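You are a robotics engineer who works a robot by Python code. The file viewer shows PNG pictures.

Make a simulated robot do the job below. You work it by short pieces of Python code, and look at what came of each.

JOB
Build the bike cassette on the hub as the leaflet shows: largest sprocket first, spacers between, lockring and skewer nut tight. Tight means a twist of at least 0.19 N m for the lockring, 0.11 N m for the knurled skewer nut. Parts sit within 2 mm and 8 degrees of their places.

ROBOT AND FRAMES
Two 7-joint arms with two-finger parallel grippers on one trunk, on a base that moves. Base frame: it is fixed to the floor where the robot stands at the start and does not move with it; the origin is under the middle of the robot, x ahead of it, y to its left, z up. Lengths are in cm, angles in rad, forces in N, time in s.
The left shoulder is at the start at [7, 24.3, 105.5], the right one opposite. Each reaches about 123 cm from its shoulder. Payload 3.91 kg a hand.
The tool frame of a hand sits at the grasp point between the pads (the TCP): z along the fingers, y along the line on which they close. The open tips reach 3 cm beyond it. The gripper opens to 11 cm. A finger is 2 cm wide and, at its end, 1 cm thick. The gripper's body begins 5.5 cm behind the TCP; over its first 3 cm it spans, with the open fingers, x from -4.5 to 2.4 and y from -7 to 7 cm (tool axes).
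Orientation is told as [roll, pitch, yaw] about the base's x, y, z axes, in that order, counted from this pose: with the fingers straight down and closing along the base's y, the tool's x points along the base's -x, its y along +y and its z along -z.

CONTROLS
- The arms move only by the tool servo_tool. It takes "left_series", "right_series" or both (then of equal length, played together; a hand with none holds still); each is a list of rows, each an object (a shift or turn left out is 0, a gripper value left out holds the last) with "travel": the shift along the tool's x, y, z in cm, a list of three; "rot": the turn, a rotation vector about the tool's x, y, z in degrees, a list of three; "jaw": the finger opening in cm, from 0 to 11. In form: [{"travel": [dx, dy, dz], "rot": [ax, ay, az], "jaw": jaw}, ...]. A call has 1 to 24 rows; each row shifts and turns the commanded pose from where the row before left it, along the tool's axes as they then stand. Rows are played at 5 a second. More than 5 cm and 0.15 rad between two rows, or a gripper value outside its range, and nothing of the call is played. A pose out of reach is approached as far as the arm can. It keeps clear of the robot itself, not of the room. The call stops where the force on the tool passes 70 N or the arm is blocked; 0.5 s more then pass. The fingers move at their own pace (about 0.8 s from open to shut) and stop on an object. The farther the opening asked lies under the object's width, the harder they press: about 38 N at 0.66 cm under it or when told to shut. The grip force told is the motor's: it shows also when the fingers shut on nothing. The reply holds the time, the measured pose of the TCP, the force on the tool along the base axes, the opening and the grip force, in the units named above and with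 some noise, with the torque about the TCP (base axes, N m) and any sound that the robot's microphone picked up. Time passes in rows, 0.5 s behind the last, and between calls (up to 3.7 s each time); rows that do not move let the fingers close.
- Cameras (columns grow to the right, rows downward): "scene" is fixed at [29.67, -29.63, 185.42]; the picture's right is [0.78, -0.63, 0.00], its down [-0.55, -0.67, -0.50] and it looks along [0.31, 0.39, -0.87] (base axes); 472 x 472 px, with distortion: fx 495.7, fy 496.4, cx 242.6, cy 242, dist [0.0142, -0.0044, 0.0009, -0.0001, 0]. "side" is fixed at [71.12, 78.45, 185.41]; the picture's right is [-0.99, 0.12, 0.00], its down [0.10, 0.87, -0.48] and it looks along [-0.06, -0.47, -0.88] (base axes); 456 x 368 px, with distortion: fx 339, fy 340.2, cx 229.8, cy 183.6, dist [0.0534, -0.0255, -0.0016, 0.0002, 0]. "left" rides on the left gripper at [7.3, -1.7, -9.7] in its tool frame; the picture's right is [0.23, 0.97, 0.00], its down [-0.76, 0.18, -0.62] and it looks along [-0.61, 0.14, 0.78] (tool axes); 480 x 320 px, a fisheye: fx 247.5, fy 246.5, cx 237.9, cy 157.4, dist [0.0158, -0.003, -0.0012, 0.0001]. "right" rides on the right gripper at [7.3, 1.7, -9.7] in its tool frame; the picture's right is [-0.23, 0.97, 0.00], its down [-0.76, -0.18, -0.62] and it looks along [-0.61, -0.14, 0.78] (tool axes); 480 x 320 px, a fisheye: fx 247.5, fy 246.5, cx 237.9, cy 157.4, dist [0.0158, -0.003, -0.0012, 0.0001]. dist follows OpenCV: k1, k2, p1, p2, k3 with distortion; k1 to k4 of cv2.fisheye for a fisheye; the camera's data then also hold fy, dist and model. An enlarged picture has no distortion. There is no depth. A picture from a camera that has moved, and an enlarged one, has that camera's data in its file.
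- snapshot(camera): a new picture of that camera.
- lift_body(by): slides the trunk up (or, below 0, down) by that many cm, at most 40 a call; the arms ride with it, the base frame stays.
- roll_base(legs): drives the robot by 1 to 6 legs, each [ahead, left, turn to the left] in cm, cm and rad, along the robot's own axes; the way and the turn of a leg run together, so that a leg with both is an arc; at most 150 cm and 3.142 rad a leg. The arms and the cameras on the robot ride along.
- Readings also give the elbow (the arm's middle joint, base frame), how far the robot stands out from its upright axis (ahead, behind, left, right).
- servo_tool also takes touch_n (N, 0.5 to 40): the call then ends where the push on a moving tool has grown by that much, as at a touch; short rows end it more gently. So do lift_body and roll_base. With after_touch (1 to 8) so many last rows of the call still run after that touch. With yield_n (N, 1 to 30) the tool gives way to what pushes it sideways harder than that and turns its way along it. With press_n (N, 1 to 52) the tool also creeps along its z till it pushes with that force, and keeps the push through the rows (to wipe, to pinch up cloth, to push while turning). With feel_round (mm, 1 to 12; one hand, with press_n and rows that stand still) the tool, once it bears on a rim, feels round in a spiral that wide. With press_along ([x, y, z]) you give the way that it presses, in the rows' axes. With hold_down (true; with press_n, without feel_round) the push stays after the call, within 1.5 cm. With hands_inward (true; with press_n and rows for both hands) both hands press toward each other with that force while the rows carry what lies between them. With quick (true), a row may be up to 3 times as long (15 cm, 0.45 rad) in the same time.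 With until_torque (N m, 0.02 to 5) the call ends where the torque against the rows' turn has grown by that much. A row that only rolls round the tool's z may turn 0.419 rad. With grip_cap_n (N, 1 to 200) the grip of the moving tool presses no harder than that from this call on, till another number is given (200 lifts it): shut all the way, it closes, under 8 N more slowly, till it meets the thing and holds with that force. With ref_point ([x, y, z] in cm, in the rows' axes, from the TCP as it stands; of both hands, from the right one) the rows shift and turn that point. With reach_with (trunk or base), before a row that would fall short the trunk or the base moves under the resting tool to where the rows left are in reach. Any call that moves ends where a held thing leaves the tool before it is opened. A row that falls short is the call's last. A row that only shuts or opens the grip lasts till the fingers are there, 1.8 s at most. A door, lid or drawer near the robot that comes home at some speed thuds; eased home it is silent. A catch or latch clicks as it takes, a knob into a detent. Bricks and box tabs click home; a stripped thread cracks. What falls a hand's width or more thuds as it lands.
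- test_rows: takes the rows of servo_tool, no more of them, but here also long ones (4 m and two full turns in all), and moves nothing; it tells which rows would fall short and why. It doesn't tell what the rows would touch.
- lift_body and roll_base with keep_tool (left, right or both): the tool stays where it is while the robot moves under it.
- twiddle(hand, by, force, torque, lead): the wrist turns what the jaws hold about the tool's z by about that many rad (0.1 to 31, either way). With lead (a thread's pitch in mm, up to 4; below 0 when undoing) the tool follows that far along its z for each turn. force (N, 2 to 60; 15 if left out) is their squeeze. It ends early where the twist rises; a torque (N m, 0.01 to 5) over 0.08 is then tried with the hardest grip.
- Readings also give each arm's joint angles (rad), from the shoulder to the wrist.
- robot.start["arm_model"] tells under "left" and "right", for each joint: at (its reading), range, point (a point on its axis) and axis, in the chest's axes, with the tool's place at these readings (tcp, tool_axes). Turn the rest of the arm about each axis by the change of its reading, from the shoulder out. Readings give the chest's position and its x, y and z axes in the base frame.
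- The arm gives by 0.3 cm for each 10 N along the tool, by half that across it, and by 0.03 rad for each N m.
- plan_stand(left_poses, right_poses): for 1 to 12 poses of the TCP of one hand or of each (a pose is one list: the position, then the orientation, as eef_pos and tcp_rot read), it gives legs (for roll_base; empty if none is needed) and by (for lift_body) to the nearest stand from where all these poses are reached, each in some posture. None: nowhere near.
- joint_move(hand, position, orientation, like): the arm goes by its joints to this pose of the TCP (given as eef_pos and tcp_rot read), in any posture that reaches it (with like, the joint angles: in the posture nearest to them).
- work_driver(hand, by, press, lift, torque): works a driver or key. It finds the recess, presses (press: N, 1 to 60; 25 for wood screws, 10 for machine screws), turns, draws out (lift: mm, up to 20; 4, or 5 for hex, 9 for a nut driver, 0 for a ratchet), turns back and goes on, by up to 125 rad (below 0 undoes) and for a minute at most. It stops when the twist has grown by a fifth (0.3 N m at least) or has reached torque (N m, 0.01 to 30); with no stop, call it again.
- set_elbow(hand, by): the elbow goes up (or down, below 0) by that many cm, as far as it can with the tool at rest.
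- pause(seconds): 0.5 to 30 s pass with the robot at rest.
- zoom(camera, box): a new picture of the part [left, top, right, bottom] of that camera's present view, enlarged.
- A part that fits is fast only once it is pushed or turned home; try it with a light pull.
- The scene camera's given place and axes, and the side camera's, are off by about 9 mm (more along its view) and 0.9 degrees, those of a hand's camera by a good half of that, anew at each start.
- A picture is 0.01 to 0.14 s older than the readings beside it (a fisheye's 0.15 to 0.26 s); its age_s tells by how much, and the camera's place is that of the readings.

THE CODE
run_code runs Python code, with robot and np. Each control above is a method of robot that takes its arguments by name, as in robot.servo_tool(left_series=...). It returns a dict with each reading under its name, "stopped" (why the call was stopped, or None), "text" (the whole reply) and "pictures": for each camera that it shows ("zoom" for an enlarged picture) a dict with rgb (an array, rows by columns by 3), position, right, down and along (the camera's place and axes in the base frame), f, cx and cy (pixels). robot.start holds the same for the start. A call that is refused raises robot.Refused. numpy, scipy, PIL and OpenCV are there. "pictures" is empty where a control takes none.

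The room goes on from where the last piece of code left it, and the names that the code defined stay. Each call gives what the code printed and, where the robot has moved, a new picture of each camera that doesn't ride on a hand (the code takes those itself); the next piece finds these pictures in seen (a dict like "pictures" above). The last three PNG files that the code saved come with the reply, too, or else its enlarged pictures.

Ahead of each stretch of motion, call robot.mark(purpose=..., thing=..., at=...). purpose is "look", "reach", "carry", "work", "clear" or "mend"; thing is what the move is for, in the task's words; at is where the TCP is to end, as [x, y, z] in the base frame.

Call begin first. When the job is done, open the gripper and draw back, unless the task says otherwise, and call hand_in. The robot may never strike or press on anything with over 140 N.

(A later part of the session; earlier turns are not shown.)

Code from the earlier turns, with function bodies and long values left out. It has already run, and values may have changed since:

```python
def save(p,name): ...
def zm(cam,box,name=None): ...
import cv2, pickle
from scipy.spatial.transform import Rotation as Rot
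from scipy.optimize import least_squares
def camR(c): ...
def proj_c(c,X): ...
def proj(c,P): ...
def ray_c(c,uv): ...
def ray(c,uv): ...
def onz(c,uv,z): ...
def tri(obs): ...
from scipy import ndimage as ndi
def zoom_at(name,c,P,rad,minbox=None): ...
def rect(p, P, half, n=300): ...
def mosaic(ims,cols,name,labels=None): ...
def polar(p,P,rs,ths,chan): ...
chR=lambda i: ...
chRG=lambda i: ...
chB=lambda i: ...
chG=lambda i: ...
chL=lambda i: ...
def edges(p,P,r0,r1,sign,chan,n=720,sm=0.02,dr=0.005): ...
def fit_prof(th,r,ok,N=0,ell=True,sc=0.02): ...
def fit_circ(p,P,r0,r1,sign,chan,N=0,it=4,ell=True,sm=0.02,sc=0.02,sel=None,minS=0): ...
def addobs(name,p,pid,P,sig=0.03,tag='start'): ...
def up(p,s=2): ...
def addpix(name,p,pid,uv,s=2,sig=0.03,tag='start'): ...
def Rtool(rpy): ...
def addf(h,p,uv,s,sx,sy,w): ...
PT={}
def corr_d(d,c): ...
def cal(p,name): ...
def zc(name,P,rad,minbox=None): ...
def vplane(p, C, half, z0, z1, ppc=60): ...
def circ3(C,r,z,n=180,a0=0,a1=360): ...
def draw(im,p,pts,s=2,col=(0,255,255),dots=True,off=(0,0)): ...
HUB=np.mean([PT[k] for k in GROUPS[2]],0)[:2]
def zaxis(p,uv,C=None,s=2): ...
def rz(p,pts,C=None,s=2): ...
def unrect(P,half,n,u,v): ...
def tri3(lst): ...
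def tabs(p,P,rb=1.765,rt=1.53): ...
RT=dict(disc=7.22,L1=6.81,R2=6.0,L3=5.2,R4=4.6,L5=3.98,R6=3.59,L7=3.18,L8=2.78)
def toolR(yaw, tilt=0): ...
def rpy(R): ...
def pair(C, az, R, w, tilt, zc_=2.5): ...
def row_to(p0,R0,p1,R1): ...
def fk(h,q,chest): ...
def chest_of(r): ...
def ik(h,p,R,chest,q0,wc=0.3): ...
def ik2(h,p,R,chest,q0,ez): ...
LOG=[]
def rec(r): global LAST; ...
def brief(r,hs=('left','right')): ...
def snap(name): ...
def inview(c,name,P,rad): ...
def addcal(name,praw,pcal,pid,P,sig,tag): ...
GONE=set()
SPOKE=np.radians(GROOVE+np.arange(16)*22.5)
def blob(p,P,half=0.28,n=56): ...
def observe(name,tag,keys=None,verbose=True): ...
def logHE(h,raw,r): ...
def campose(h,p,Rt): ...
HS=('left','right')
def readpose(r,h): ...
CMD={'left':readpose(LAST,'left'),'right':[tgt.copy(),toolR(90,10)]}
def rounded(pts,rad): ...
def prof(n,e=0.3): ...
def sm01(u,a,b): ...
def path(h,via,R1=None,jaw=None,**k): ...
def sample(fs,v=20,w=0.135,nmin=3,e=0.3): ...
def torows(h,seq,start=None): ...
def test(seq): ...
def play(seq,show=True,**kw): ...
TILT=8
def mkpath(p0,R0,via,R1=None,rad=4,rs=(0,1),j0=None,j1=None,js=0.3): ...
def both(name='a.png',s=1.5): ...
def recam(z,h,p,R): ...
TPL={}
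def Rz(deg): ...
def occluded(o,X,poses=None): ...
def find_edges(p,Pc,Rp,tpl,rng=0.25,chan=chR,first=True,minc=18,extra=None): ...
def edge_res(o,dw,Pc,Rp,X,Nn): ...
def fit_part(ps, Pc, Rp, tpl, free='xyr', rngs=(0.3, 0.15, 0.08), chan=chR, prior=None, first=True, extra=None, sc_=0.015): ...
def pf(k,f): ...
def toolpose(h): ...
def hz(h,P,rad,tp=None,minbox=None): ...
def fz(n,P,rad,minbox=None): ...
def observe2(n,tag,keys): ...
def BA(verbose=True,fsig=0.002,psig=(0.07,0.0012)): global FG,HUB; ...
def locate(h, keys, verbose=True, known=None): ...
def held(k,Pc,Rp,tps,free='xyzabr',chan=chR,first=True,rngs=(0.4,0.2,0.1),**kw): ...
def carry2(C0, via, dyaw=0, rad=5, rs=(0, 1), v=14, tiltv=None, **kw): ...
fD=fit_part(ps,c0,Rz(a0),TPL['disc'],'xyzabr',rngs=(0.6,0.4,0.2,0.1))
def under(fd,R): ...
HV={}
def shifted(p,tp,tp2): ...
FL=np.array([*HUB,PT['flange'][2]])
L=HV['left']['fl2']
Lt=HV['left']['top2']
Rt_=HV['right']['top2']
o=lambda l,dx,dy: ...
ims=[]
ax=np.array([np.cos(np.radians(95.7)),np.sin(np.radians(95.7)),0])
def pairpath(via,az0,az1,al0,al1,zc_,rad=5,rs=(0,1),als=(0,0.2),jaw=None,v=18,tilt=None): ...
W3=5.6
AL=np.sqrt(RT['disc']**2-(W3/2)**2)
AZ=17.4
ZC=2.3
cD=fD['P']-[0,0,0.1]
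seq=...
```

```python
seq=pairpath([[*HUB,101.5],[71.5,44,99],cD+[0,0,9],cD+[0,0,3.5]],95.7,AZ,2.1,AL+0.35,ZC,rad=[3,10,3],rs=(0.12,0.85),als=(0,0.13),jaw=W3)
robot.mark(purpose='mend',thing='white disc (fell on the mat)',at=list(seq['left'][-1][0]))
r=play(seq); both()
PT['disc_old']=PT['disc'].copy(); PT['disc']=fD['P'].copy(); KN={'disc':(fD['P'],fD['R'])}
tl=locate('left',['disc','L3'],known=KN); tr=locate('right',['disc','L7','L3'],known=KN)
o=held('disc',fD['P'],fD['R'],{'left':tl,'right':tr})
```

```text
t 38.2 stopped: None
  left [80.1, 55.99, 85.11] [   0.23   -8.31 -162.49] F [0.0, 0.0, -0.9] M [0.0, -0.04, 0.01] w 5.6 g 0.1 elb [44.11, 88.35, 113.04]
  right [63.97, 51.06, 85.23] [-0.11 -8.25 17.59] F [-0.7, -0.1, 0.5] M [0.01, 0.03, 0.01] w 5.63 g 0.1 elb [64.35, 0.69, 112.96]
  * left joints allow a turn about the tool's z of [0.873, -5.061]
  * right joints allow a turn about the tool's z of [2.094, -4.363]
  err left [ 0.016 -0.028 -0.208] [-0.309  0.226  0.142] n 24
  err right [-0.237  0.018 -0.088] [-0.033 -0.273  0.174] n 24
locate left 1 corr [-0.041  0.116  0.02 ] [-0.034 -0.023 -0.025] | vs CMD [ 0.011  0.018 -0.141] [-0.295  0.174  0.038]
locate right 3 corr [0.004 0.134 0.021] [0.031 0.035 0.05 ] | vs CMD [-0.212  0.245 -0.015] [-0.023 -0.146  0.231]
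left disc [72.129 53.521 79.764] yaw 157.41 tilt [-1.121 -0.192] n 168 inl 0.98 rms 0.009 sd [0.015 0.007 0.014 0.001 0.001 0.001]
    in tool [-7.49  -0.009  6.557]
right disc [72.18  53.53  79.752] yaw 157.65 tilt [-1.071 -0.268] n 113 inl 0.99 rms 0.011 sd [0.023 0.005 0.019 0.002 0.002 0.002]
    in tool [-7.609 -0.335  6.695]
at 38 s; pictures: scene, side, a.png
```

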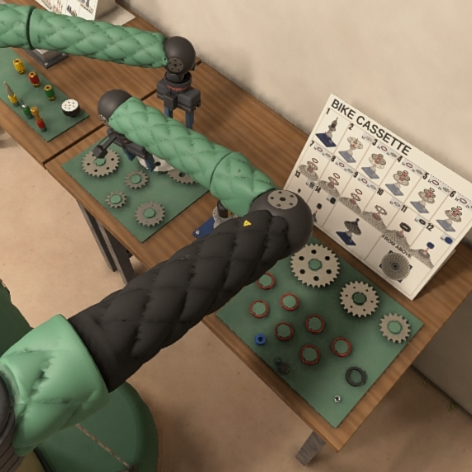

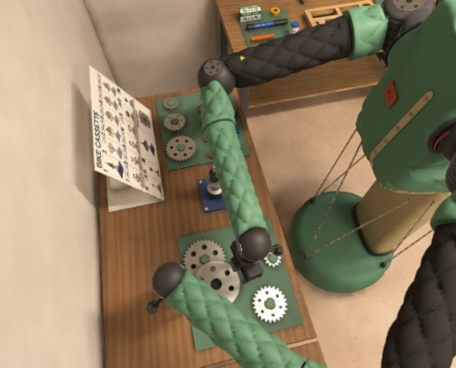

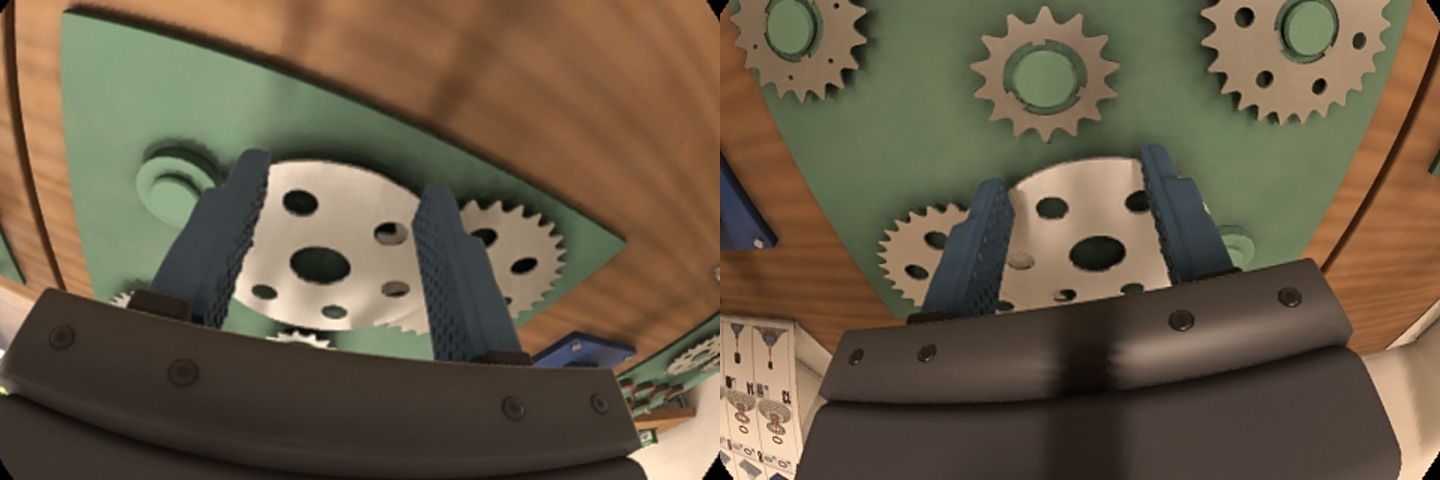

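```python
def sync(h,tp,gp=1.0,gr=0.5):
    CMD[h][0]=CMD[h][0]+gp*(tp[0]-CMD[h][0]); CMD[h][1]=Rot.from_rotvec(gr*Rot.from_matrix(tp[1]@CMD[h][1].T).as_rotvec()).as_matrix()@CMD[h][1]
sync('left',tl); sync('right',tr)
qa=pair(cD,AZ,AL+0.3,W3,TILT,ZC); qb=pair(cD,AZ,AL-0.2,W3,TILT,ZC)
s1_=sample({h:path(h,[qa[h][0]],qa[h][1]) for h in HS},v=5)
s2_={h:[(qa[h][0]+(qb[h][0]-qa[h][0])*u,qa[h][1],None) for u in(0.3,0.7,1)] for h in HS}
robot.mark(purpose='mend',thing='white disc (grip anew)',at=list(qb['left'][0]))
r=play({h:s1_[h]+s2_[h] for h in HS})
if not r['stopped'] and max(abs(r[h+'_wrist_force'][2]) for h in HS)<4:
    REF=[-1-AL*np.cos(np.radians(TILT)),0,ZC+AL*np.sin(np.radians(TILT))]
    seq=carry2(cD,[cD+[0,0,2.5]],v=3.5)
    seq={h:[(*CMD[h],None)]*4+seq[h] for h in HS}
    r=play(seq,press_n=26,hands_inward=True,ref_point=REF)
    tl=locate('left',['L1']); tr=locate('right',['L7','L3','L5'])
    o=held('disc',fD['P']+[0,0,2.5],fD['R'],{'left':tl,'right':tr})
both()
```

```text
t 40.1 stopped: None
  left [79.63, 55.79, 81.77] [   0.23   -8.19 -162.61] F [0.9, 0.9, -0.3] M [-0.02, -0.05, -0.01] w 5.63 g 0.4 elb [43.48, 88.11, 111.38]
  right [64.82, 51.28, 81.89] [-0.11 -8.14 17.59] F [-0.5, -0.4, 0.4] M [-0.01, 0.01, -0.05] w 5.62 g 0.4 elb [63.87, 1.01, 110.7]
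  * left joints allow a turn about the tool's z of [0.873, -5.061]
  * right joints allow a turn about the tool's z of [2.269, -4.363]
  err left [ 0.071 -0.063 -0.048] [-0.274  0.117  0.027] n 8
  err right [0.088 0.073 0.072] [-0.067 -0.164  0.174] n 8
t 42.3 stopped: None
  left [79.48, 56.08, 84.53] [   0.11   -6.53 -162.61] F [24.4, 8.4, 0.9] M [0.23, -0.56, -0.15] w 5.63 g 0.7 elb [43.01, 88.49, 112.62]
  right [64.8, 51.39, 84.24] [-0.29 -6.88 17.7 ] F [-24.5, -8.7, -0.9] M [-0.19, 0.54, -0.06] w 5.62 g 0.1 elb [63.9, 1.15, 111.85]
  * left joints allow a turn about the tool's z of [0.873, -5.061]
  * right joints allow a turn about the tool's z of [2.269, -4.363]
  err left [-0.079  0.227  0.212] [ 0.331 -1.435  0.009] n 9
  err right [ 0.068  0.183 -0.078] [-0.61   0.986  0.267] n 9
locate left 1 corr [-0.043  0.025 -0.099] [ 0.013 -0.04  -0.043] | vs CMD [-0.085  0.074  0.094] [ 0.304 -1.466 -0.023]
locate right 3 corr [-0.029  0.005 -0.078] [ 0.105 -0.003  0.031] | vs CMD [ 0.084  0.185 -0.188] [-0.444  0.983  0.325]
left disc [72.138 53.66  82.175] yaw 158.32 tilt [-0.939 -1.734] n 72 inl 0.97 rms 0.014 sd [0.029 0.013 0.019 0.002 0.003 0.002]
    in tool [-7.376 -0.033  3.092]
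right disc [72.173 53.674 82.205] yaw 158.27 tilt [-0.837 -1.388] n 54 inl 0.98 rms 0.012 sd [0.041 0.018 0.026 0.005 0.004 0.006]
    in tool [-7.415 -0.062  2.84 ]
at 42 s; pictures: scene, side, a.png
```

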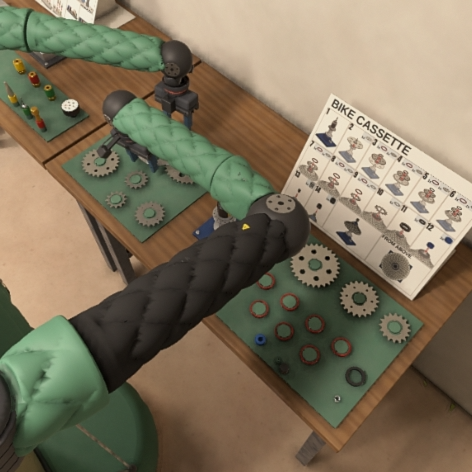

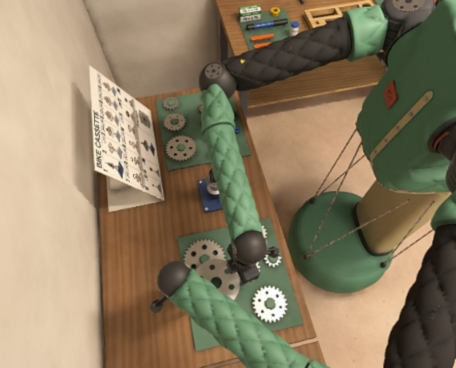

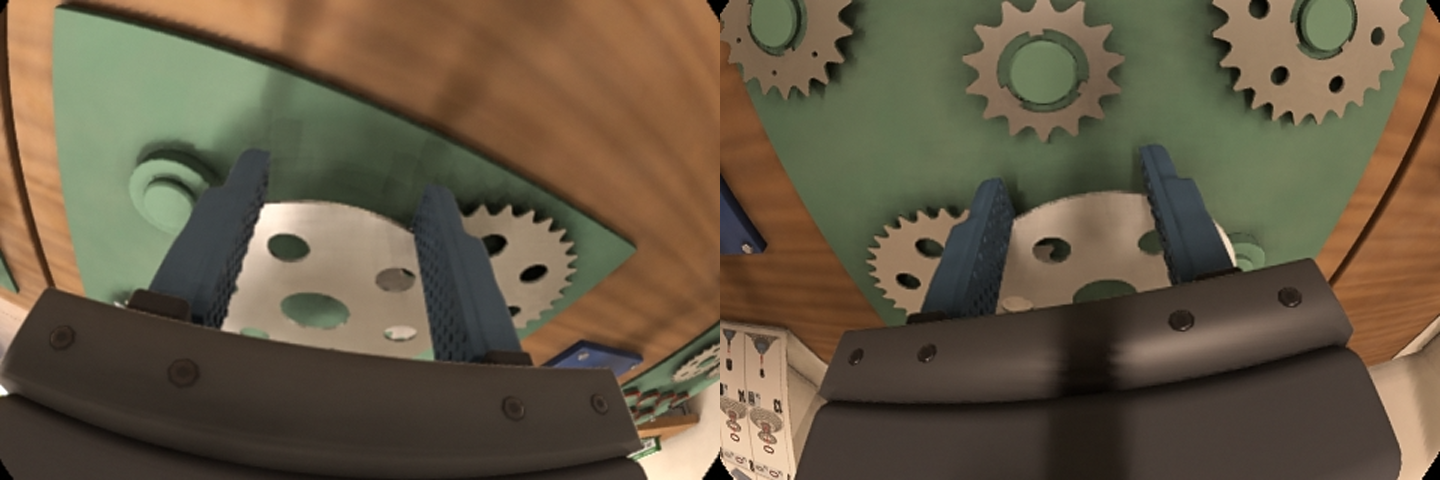

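```python
sync('left',tl,1,0); sync('right',tr,1,0)
def carry2(C0,via,dyaw=0,rad=5,rs=(0,1),v=6,tiltv=None,**kw):
    C0=np.array(C0,float); Q1=Rz(dyaw)
    if tiltv is not None: Q1=Q1@Rot.from_rotvec(np.radians([tiltv[0],tiltv[1],0])).as_matrix()
    g=mkpath(C0,np.eye(3),via,Q1,rad=rad,rs=rs)
    def mk(h):
        p,R=CMD[h]
        def f(u): c,Q,_=g(u); return c+Q@(p-C0),Q@R,None
        return f
    return sample({h:mk(h) for h in HS},v=v,**kw)
def play2(seq,C0,force=26,show=True,**kw):
    # rows given for the part's middle (ref_point), both hands pressing inward
    n=len(seq['left']); parts=int(np.ceil(n/24)); cut=np.linspace(0,n,parts+1).round().astype(int)
    ref={h:CMD[h][1].T@(np.array(C0)-CMD[h][0]) for h in HS}
    for a,b in zip(cut[:-1],cut[1:]):
        rows={h:torows(h,[(p+R@ref[h],R,j) for p,R,j in seq[h][a:b]],(CMD[h][0]+CMD[h][1]@ref[h],CMD[h][1])) for h in HS}
        r=rec(robot.servo_tool(left_series=rows['left'],right_series=rows['right'],press_n=force,hands_inward=True,ref_point=[float(x) for x in ref['right']],**kw))
        for h in HS: CMD[h]=[seq[h][b-1][0].copy(),seq[h][b-1][1].copy()]
        lost=np.linalg.norm(r['left_wrist_force'][:2])<force*0.5 or 'heard' in r
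        if r['stopped'] or lost:
            for h in HS: CMD[h][0]=readpose(r,h)[0]
            print('STOP/LOST',r['stopped'],r.get('heard')); break
    if show:
        brief(r)
        for h in HS:
            p,R=readpose(r,h); print('  err',h,p-CMD[h][0],np.degrees(Rot.from_matrix(R@CMD[h][1].T).as_rotvec()),'n',n)
    return r
C=np.array([72.15,53.665,82.19]); C1=np.array([71.4,46,86.5])
seq=carry2(C,[C1],v=6.5,tiltv=(0.9,1.3)); print(len(seq['left']))
robot.mark(purpose='carry',thing='white disc',at=list(seq['left'][-1][0]))
r=play2(seq,C)
tl=locate('left',['L1']); tr=locate('right',['L7','L8','L5'])
o=held('disc',C1,Rz(158.3),{'left':tl,'right':tr}); both()
```

```text
10
t 44.8 stopped: None
  left [78.86, 48.34, 88.79] [  -0.8    -7.62 -162.26] F [23.2, 8.5, -0.2] M [0.16, -0.49, -0.18] w 5.64 g 1.3 elb [46.92, 85.23, 112.66]
  right [64.21, 43.67, 88.6] [ 0.86 -5.73 17.82] F [-24.1, -9.3, -0.8] M [-0.19, 0.51, -0.16] w 5.68 g 0.3 elb [64.25, -7.11, 113.61]
  * left joints allow a turn about the tool's z of [1.047, -4.887]
  * right joints allow a turn about the tool's z of [1.92, -4.363]
  err left [0.087 0.111 0.2  ] [-0.025 -1.424  0.218] n 10
  err right [ 0.099 -0.025  0.031] [-0.767  1.118  0.539] n 10
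locate left 1 corr [-0.116  0.032 -0.104] [-0.011 -0.004 -0.064] | vs CMD [-0.026  0.058  0.149] [ 0.071 -1.367  0.101]
locate right 2 corr [-0.052  0.037 -0.009] [ 0.007  0.002 -0.002] | vs CMD [-0.005 -0.012  0.018] [-0.773  1.049  0.496]
left disc [71.398 46.039 86.626] yaw 158.34 tilt [-0.004 -0.933] n 40 inl 0.95 rms 0.016 sd [0.029 0.018 0.019 0.003 0.004 0.003]
    in tool [-7.335 -0.035  3.117]
right disc [71.228 46.005 86.671] yaw 158.38 tilt [-0.056  0.505] n 35 inl 0.94 rms 0.009 sd [0.088 0.026 0.055 0.006 0.008 0.008]
    in tool [-7.259 -0.002  2.664]
at 45 s; pictures: scene, side, a.png
```

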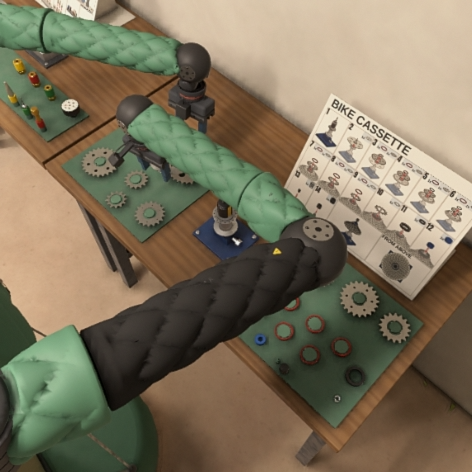

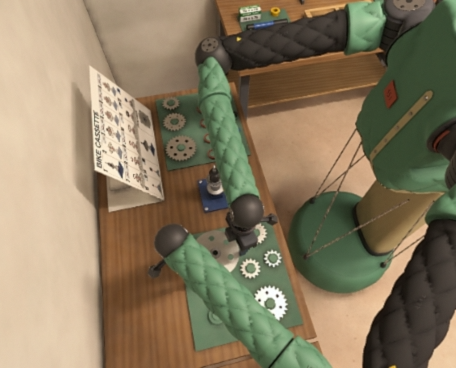

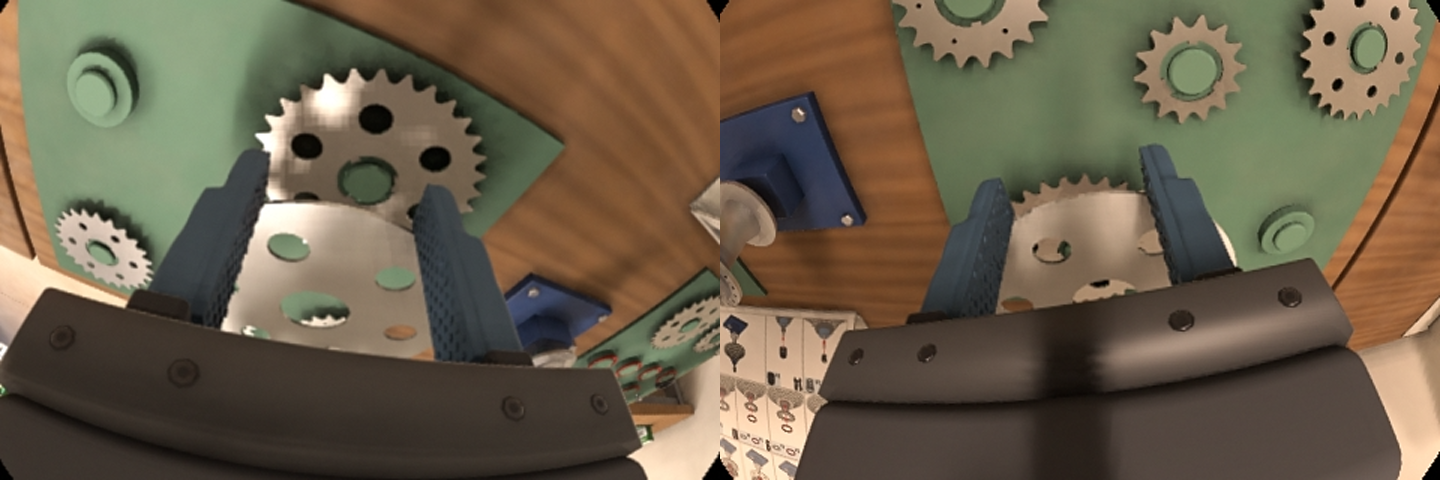

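```python
def find_edges(p,Pc,Rp,tpl,rng=0.25,chan=chR,first=True,minc=18,extra=None):
    X,Nn=tpl; X3=Pc+np.c_[X,np.zeros(len(X))]@Rp.T; N3=np.c_[Nn,np.zeros(len(X))]@Rp.T
    rgb=np.asarray(p['rgb']).astype(np.float32)
    imgs=[chan(rgb)] if chan is not None else [rgb.mean(2),1.5*(rgb[...,0]-rgb[...,1]),rgb[...,1]-rgb[...,2]]
    t=np.linspace(-rng,rng,81); W=X3[:,None,:]+t[None,:,None]*N3[:,None,:]
    uv=proj(p,W.reshape(-1,3)); v=np.stack([ndi.map_coordinates(img,[uv[:,1],uv[:,0]],order=1,cval=np.nan).reshape(len(X),-1) for img in imgs],-1)
    uv=uv.reshape(len(X),-1,2); pxl=np.linalg.norm(uv[:,-1]-uv[:,0],axis=1)/80
    ok=~np.isnan(v).any((1,2))&~occluded(p['position'],X3)&~occluded(p['position'],W[:,0])&~occluded(p['position'],W[:,-1])
    if extra is not None: ok&=extra(p['position'],X3)
    idx=[];pts=[]
    for i in np.where(ok)[0]:
        sg=min(10,max(1.0,0.7/pxl[i])); g=-ndi.gaussian_filter1d(v[i],sg,order=1,mode='nearest',axis=0)
        g=g[:,0] if chan is not None else np.linalg.norm(g,axis=1)
        m=g.max()
        if m*sg*2.5<minc: continue
        pk=[j for j in range(2,79) if g[j]>=g[j-1] and g[j]>g[j+1] and g[j]>((0.3 if chan is not None else 0.4) if first else 0.999)*m]
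        if not pk: continue
        j=pk[0]; dj=0.5*(g[j-1]-g[j+1])/(g[j-1]-2*g[j]+g[j+1]); idx.append(i); pts.append(X3[i]+N3[i]*(t[j]+dj*(t[1]-t[0])))
    if not idx: return np.zeros(0,int),np.zeros((0,2))
    return np.array(idx),proj(p,np.array(pts))
o=held('disc',C1+[0,0,0.1],Rz(158.3),{'left':tl,'right':tr},chan=None,rngs=(0.3,0.15,0.08))
f=fit_part([hz('left',C1,7.6,tl),hz('right',C1,7.6,tr)],C1+[0,0,0.1],Rz(158.3),TPL['disc'],'xyzabr',chan=None); pf('both',f)
sync('left',tl,1,0); sync('right',tr,1,0); C=f['P']
seq=carry2(C,[[70,33,99.3],[*HUB,99.3],[*HUB,94.8]],rad=[5,3],v=6.5,e=0.2,tiltv=-f['tilt']*0.8); print(len(seq['left']),test(seq))
robot.mark(purpose='carry',thing='white disc',at=list(seq['left'][-1][0]))
r=play2(seq,C); both()
```

```text
left disc [71.341 46.022 86.574] yaw 158.45 tilt [ 0.08 -0.77] n 57 inl 0.95 rms 0.013 sd [0.021 0.01  0.015 0.003 0.002 0.002]
    in tool [-7.388 -0.036  3.177]
right disc [71.386 46.023 86.571] yaw 158.80 tilt [ 0.229 -0.26 ] n 44 inl 0.95 rms 0.013 sd [0.041 0.016 0.026 0.004 0.004 0.005]
    in tool [-7.404 -0.035  2.778]
both [71.355 46.022 86.608] yaw 158.34 tilt [ 0.253 -0.367] n 100 inl 0.93 rms 0.012 sd [0.008 0.006 0.003 0.001 0.002 0.001]
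31 every row is in reach
t 52.0 stopped: None
  left [76.22, 23.94, 96.8] [  -1.03   -7.79 -162.03] F [25.9, 7.4, 0.3] M [0.23, -0.54, -0.09] w 5.65 g 1.8 elb [58.75, 70.23, 112.42]
  right [61.74, 19.15, 96.85] [ 1.03 -5.33 17.82] F [-24.8, -6.3, -0.4] M [-0.24, 0.49, 0.15] w 5.66 g 2.0 elb [56.19, -31.69, 117.49]
  * left joints allow a turn about the tool's z of [1.396, -4.538]
  * right joints allow a turn about the tool's z of [1.745, -4.189]
  err left [-0.031  0.005 -0.085] [ 0.345 -1.484  0.417] n 31
  err right [ 0.131 -0.181  0.025] [-0.521  1.259  0.558] n 31
at 52 s; pictures: scene, side, a.png
```

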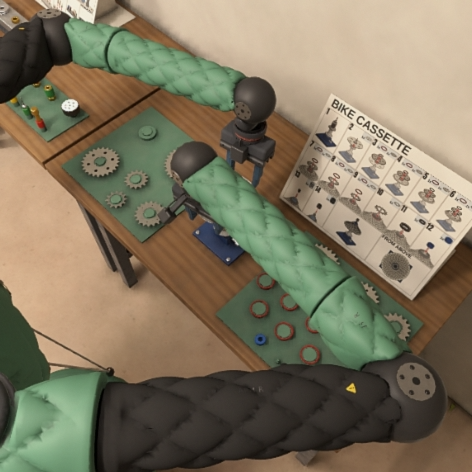

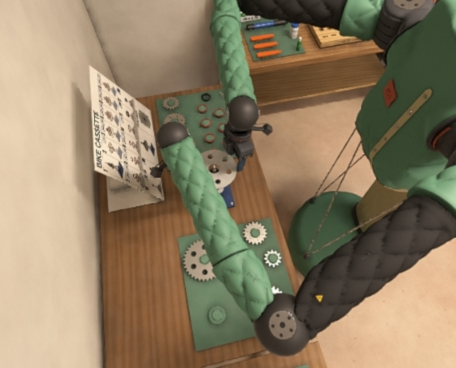

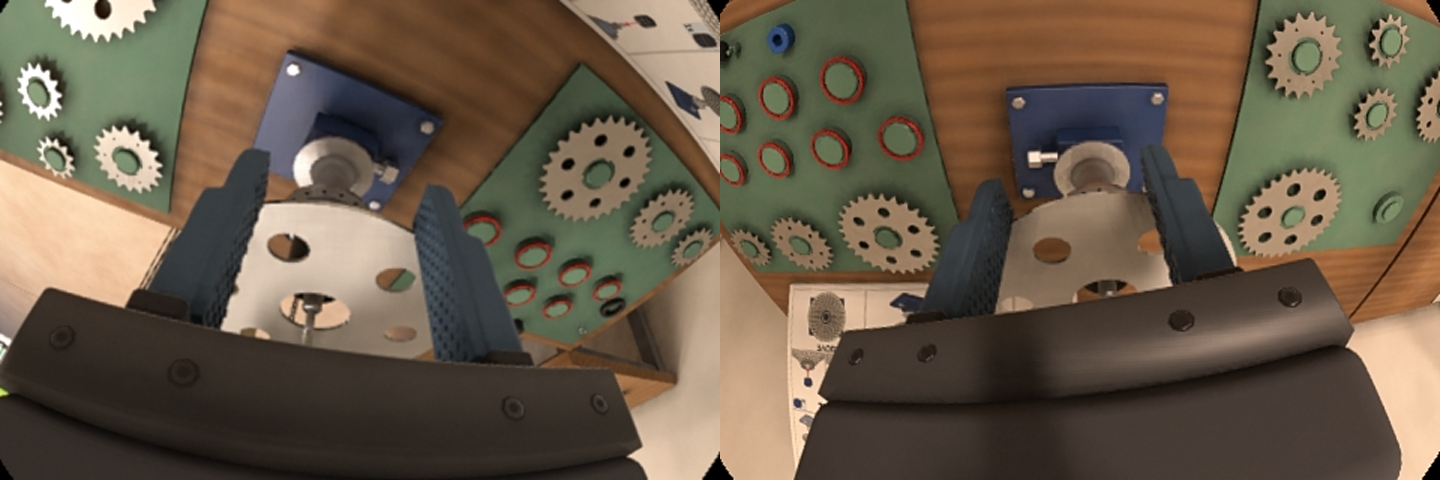

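```python
GONE.add('disc'); PT['disc']=PT['disc_old']
tl=locate('left',['R2','R4','L5','L7']); tr=locate('right',['L1','L5','L7','L8','R2','R4'])
C=np.array([*HUB,94.8])
o=held('disc',C,Rz(158.5),{'left':tl,'right':tr},chan=None)
ps=[hz('left',C,7.6,tl),hz('right',C,7.6,tr)]
f=fit_part(ps,o['left']['P'],o['left']['R'],TPL['disc'],'xyzabr',chan=None); pf('both',f)
pS=fz('side',C,7.6); f2=fit_part([pS],f['P'],f['R'],TPL['disc'],'xyr',chan=None); pf('side',f2)
print('off',f['P'][:2]-HUB,f2['P'][:2]-HUB)
def hubdraw(p,s=1.4,g=0.7,extra=[]):
    im=np.ascontiguousarray(np.clip(255*(up(p,s)/255.)**g,0,255).astype(np.uint8))
    for r_,z_ in[(1.35,93.48),(0.5,94.68),(0.13,97.08),(0.24,95.9),(1.725,92.6)]: draw(im,p,circ3(HUB,r_,z_,int(20+r_*20)),s)
    for X in extra: draw(im,p,X,s,(255,0,0))
    return im
bore=f['P']+circ3((0,0),1.772,0,50)@f['R'].T
mosaic([hubdraw(hz('left',C,2.4,tl),extra=[bore]),hubdraw(hz('right',C,2.4,tr),extra=[bore]),hubdraw(fz('side',C,2.4),2,extra=[bore])[100:700,120:790]],2,'a.png')
```

```text
locate left 4 corr [-0.101 -0.06   0.07 ] [ 0.055 -0.024 -0.034] | vs CMD [-0.007 -0.14   0.048] [ 0.445 -1.555  0.289]
locate right 6 corr [-0.039  0.069  0.042] [0.07  0.001 0.106] | vs CMD [ 0.06  -0.187  0.125] [-0.401  1.284  0.693]
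left disc [68.849 21.506 94.854] yaw 158.63 tilt [ 0.09  -0.072] n 79 inl 0.95 rms 0.012 sd [0.021 0.009 0.014 0.002 0.002 0.002]
    in tool [-7.393 -0.028  3.098]
right disc [68.628 21.77  95.176] yaw 162.63 tilt [ 3.923 -0.556] n 35 inl 0.83 rms 0.012 sd [0.052 0.066 0.035 0.016 0.007 0.017]
    in tool [-7.233  0.305  2.465]
both [68.919 21.528 94.898] yaw 158.55 tilt [ 0.127 -0.371] n 97 inl 0.96 rms 0.015 sd [0.011 0.005 0.006 0.002 0.002 0.001]
side [68.875 21.56  94.898] yaw 158.44 tilt [ 0.127 -0.371] n 113 inl 0.98 rms 0.020 sd [0.004 0.004 0.001]
off [ 0.072 -0.135] [ 0.027 -0.103]
at 52 s; pictures: a.png
```

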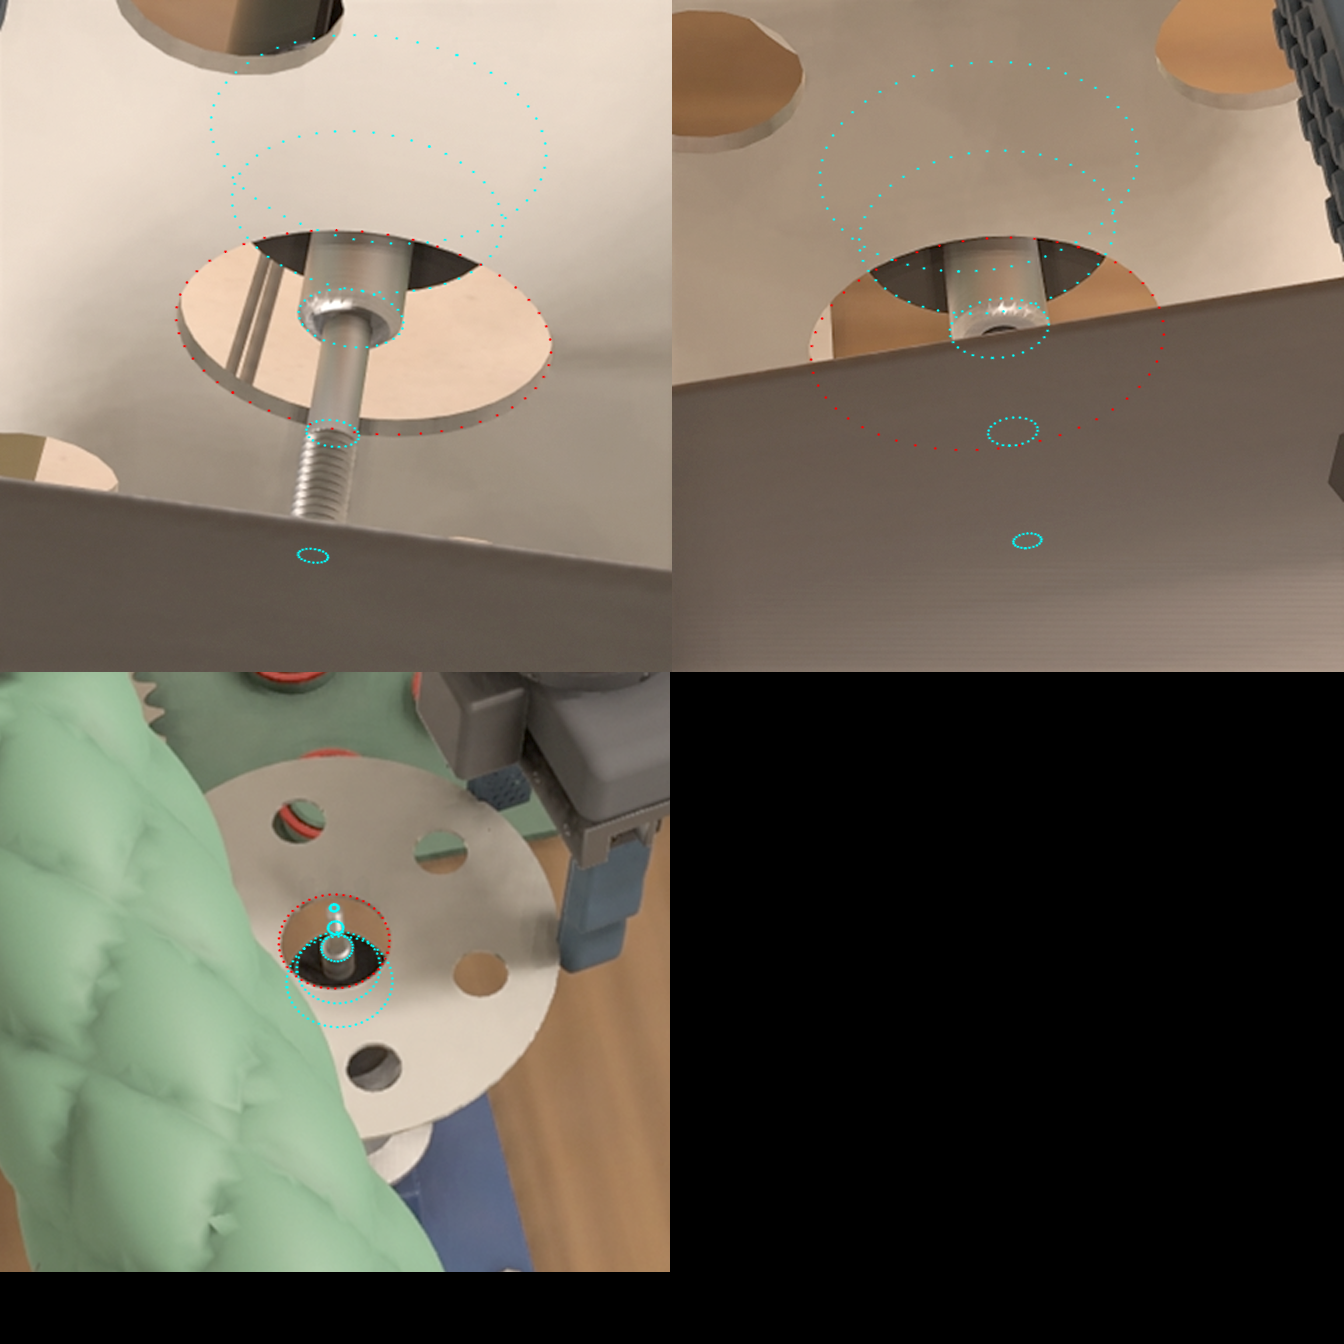

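```python
sync('left',tl,1,0); sync('right',tr,1,0)
C=np.array([HUB[0]+0.03,HUB[1]-0.14,94.88]); C1=np.array([*HUB,93.2])
seq=carry2(C,[C1],v=3)
robot.mark(purpose='carry',thing='white disc',at=list(seq['left'][-1][0]))
r=play2(seq,C)
def meas2(k,C,yaw,kl=('R2','R4','L5','L7'),kr=('L1','L5','L7','L8','R2','R4'),fixed=('side',),img=True):
    tl=locate('left',[a for a in kl if a not in GONE]); tr=locate('right',[a for a in kr if a not in GONE])
    ps=[hz('left',C,RT[k]+.4,tl),hz('right',C,RT[k]+.4,tr)]
    fl=fit_part(ps[:1],C,Rz(yaw),TPL[k],'xyzabr',chan=None,rngs=(0.4,0.25,0.12,0.08)); pf('left',fl)
    ps+=[hz('left',C,2.2,tl),hz('right',C,2.2,tr)]
    f=fit_part(ps,fl['P'],fl['R'],TPL[k],'xyzabr',chan=None,rngs=(0.25,0.12,0.08)); pf('both',f); print('off',fl['P'][:2]-HUB,f['P'][:2]-HUB)
    for n in fixed:
        f2=fit_part([fz(n,C,RT[k]+.4)],f['P'],f['R'],TPL[k],'xyr',chan=None,rngs=(0.2,0.1))
        if f2: print(n,'off',f2['P'][:2]-HUB,'yaw %.2f n %d inl %.2f'%(f2['yaw'],f2['n'],f2['inl']))
    if img:
        bore=f['P']+circ3((0,0),1.772,0,50)@f['R'].T
        mosaic([hubdraw(hz('left',C,2.4,tl),extra=[bore]),hubdraw(hz('right',C,2.4,tr),extra=[bore])],2,'a.png')
    return f,tl,tr
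f,tl,tr=meas2('disc',C1,158.5)
```

```text
t 53.2 stopped: None
  left [76.3, 23.84, 95.22] [  -1.03   -7.79 -162.15] F [25.2, 8.2, 0.4] M [0.24, -0.49, -0.11] w 5.65 g 1.3 elb [58.33, 70.75, 111.81]
  right [61.69, 19.24, 95.22] [ 1.26 -5.33 17.88] F [-25.2, -7.4, -0.5] M [-0.23, 0.48, 0.14] w 5.69 g 2.4 elb [55.92, -31.5, 116.41]
  * left joints allow a turn about the tool's z of [1.396, -4.538]
  * right joints allow a turn about the tool's z of [1.745, -4.363]
  err left [ 0.086 -0.095 -0.033] [ 0.343 -1.484  0.302] n 4
  err right [ 0.051 -0.043 -0.05 ] [-0.305  1.328  0.639] n 4
locate left 4 corr [-0.07   0.089  0.159] [ 0.058 -0.025 -0.065] | vs CMD [ 0.014 -0.03   0.108] [ 0.481 -1.544  0.194]
locate right 6 corr [-0.055  0.038  0.181] [-0.038 -0.017 -0.013] | vs CMD [-0.012  0.021  0.064] [-0.337  1.271  0.632]
left [68.85  21.634 93.285] yaw 158.58 tilt [ 0.055 -0.238] n 78 inl 0.99 rms 0.013 sd [0.023 0.011 0.015 0.002 0.002 0.002]
both [68.889 21.643 93.315] yaw 158.59 tilt [ 0.041 -0.375] n 138 inl 0.97 rms 0.014 sd [0.008 0.004 0.004 0.001 0.001 0.001]
off [ 0.002 -0.03 ] [ 0.041 -0.021]
side off [-0.023  0.106] yaw 158.35 n 136 inl 0.89
at 53 s; pictures: scene, side, a.png
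```

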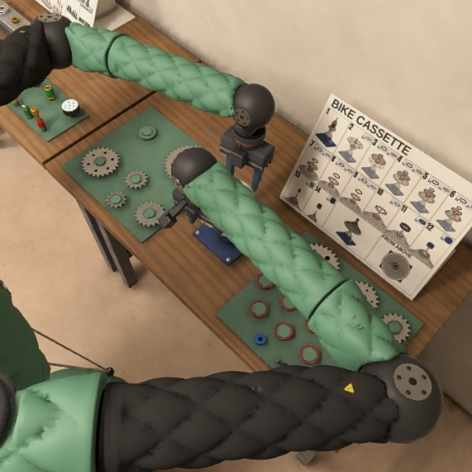

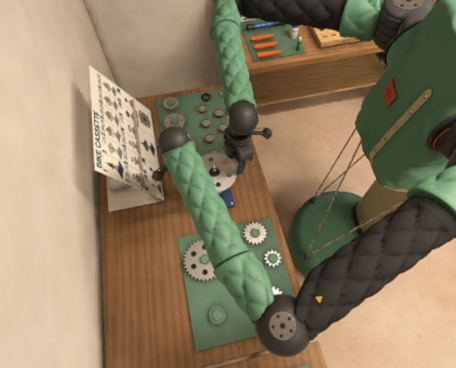

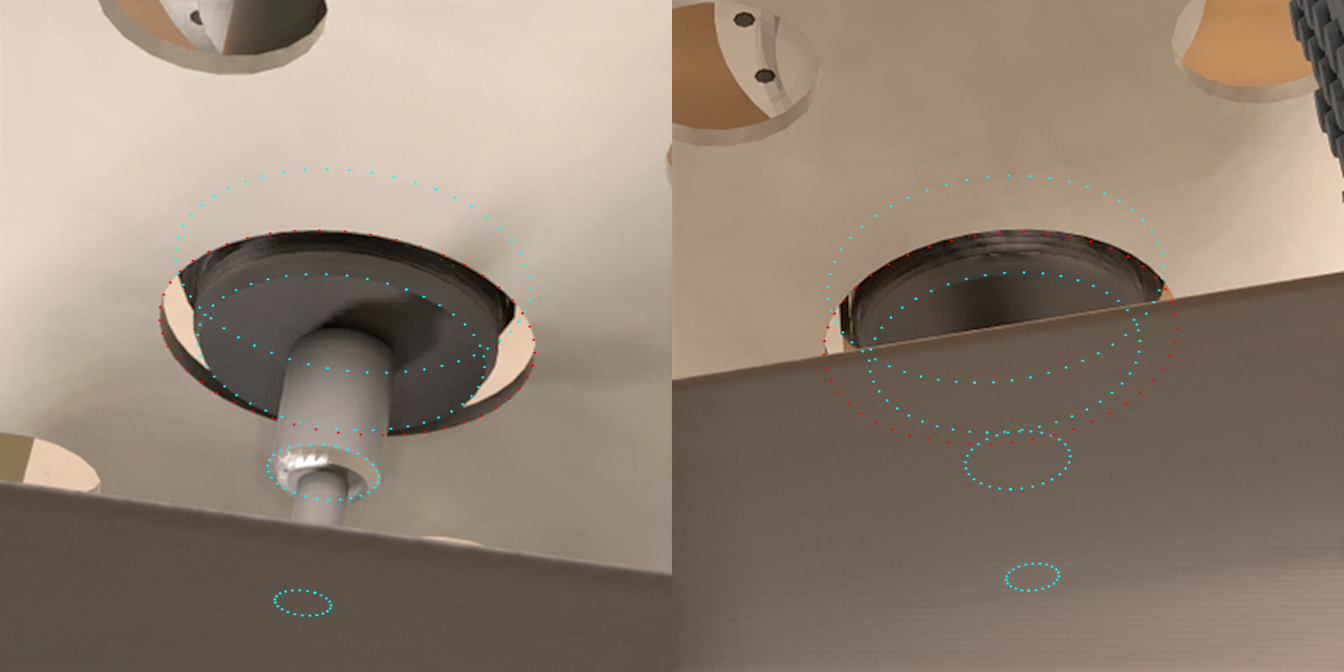

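```python
def still(seq,n=2): return {h:seq[h]+[(seq[h][-1][0],seq[h][-1][1],None)]*n for h in seq}
def netF(r): 
    k='_mean force' if 'left_mean force' in r else '_wrist_force'
    return np.array(r['left'+k])+np.array(r['right'+k])
C=np.array([HUB[0]+0.02,HUB[1]-0.02,93.18]); C1=np.array([*HUB,92.2])
robot.mark(purpose='carry',thing='white disc',at=list(CMD['left'][0]+[0,0,-3.8]))
r=play2(still(carry2(C,[C1],v=1.8)),C); print('net',netF(r))
f,tl,tr=meas2('disc',C1,158.5)
```

```text
t 54.9 stopped: None
  left [76.2, 23.96, 94.33] [  -1.03   -7.79 -162.15] F [25.3, 7.8, -0.3] M [0.31, -0.54, -0.09] w 5.66 g 1.5 elb [57.93, 70.21, 111.18]
  right [61.64, 19.28, 94.08] [ 1.2  -5.44 17.93] F [-26.4, -7.8, -0.7] M [-0.32, 0.51, 0.09] w 5.69 g 2.2 elb [55.87, -31.54, 115.69]
  * left_mean force [24.78, 7.2, -0.22]
  * right_mean force [-25.26, -7.74, 0.12]
  * left joints allow a turn about the tool's z of [1.396, -4.538]
  * right joints allow a turn about the tool's z of [1.745, -4.363]
  err left [0.006 0.005 0.057] [ 0.343 -1.484  0.302] n 6
  err right [ 0.021 -0.023 -0.21 ] [-0.325  1.201  0.691] n 6
net [-0.48 -0.54 -0.1 ]
locate left 4 corr [-0.044  0.079 -0.034] [ 0.046 -0.072 -0.013] | vs CMD [0.004 0.032 0.014] [ 0.449 -1.567  0.212]
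locate right 6 corr [-0.004  0.071  0.098] [ 0.041 -0.034  0.03 ] | vs CMD [-0.02   0.061 -0.049] [-0.322  1.193  0.631]
left [68.851 21.72  92.214] yaw 158.55 tilt [ 0.075 -0.549] n 82 inl 0.98 rms 0.012 sd [0.026 0.013 0.017 0.002 0.002 0.002]
both [68.867 21.729 92.227] yaw 158.35 tilt [ 0.287 -0.52 ] n 136 inl 0.96 rms 0.013 sd [0.008 0.005 0.004 0.002 0.001 0.002]
off [0.003 0.057] [0.019 0.065]
side off [-0.009  0.055] yaw 158.40 n 122 inl 0.79
at 55 s; pictures: scene, side, a.png
```

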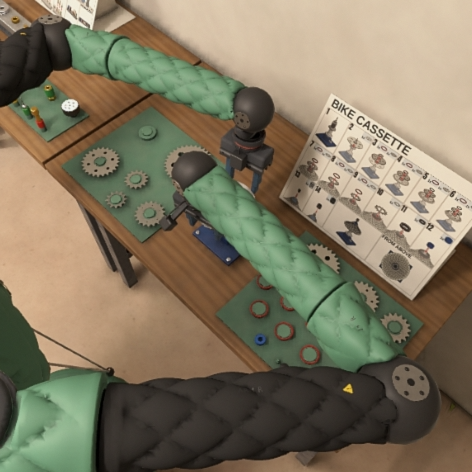

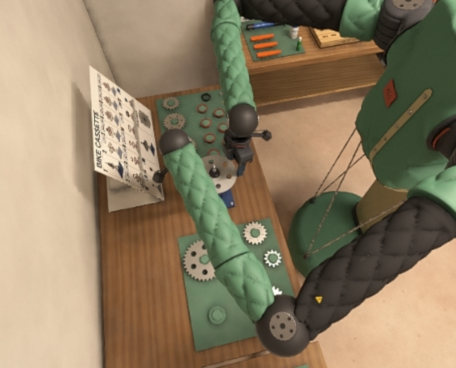

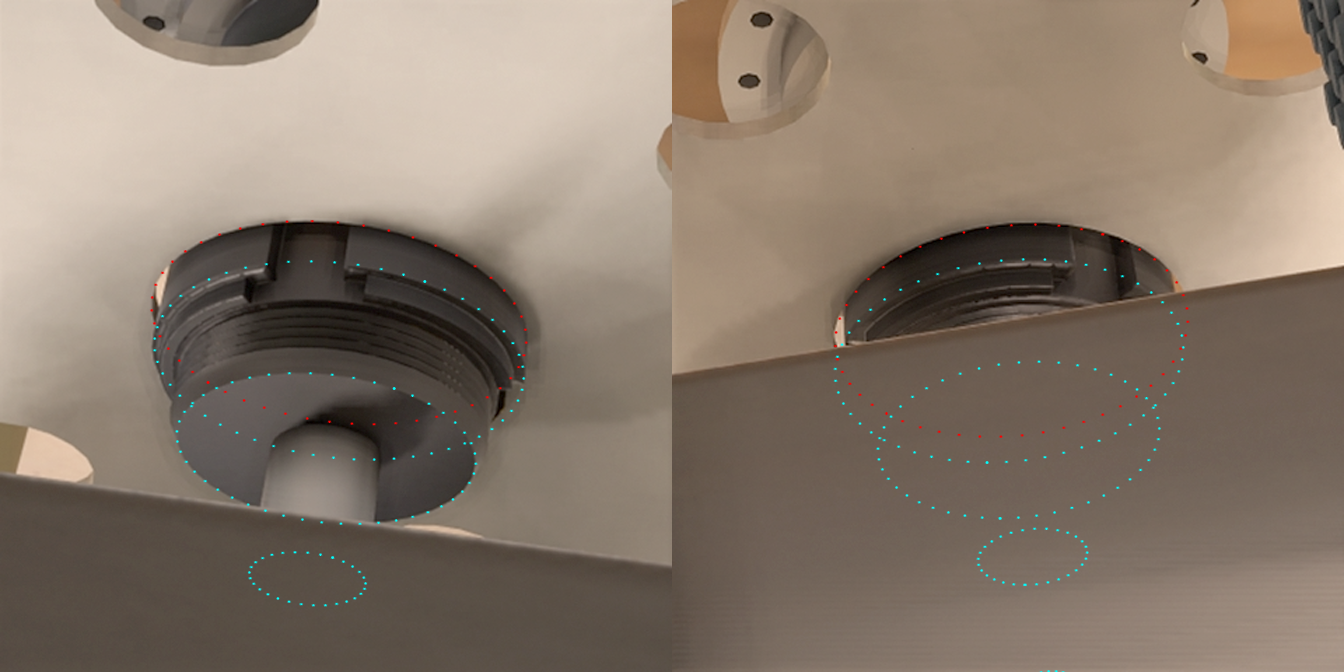

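```python
C=np.array([HUB[0]+0.01,HUB[1]+0.06,92.22]); C1=np.array([*HUB,89.36])
r=play2(still(carry2(C,[C1],v=3,tiltv=(-0.1,0.5))),C); print('net',netF(r))
f,tl,tr=meas2('disc',C1,158.5)
```

```text
t 56.8 stopped: None
  left [76.27, 23.87, 91.35] [  -1.26   -8.31 -162.26] F [24.6, 8.5, 0.7] M [0.19, -0.54, -0.15] w 5.66 g 2.3 elb [57.91, 70.29, 109.53]
  right [61.69, 19.35, 91.36] [ 1.38 -5.16 17.7 ] F [-25.4, -7.9, 1.2] M [-0.22, 0.54, 0.13] w 5.69 g 1.7 elb [55.59, -31.44, 114.07]
  * left_mean force [25.05, 8.56, 1.48]
  * right_mean force [-24.7, -7.85, 1.46]
  * left joints allow a turn about the tool's z of [1.396, -4.712]
  * right joints allow a turn about the tool's z of [1.92, -4.363]
  err left [ 0.068 -0.028  0.005] [ 0.502 -1.424  0.152] n 9
  err right [ 0.063  0.103 -0.137] [-0.144  1.027  0.479] n 9
net [0.35 0.71 2.94]
locate left 4 corr [-0.06   0.052 -0.023] [-0.041 -0.046 -0.044] | vs CMD [0.001 0.007 0.028] [ 0.448 -1.486  0.19 ]
locate right 6 corr [-0.06   0.02   0.065] [-0.012 -0.065  0.048] | vs CMD [-0.036  0.062 -0.085] [-0.207  0.962  0.549]
left [68.823 21.646 89.343] yaw 158.36 tilt [ 0.117 -0.162] n 81 inl 0.99 rms 0.015 sd [0.028 0.012 0.018 0.002 0.002 0.003]
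both [68.831 21.648 89.349] yaw 158.33 tilt [ 0.176 -0.186] n 162 inl 0.98 rms 0.015 sd [0.004 0.003 0.002 0.001 0.001 0.001]
off [-0.025 -0.018] [-0.017 -0.016]
side off [-0.044 -0.036] yaw 158.38 n 106 inl 0.77
at 57 s; pictures: scene, side, a.png
```

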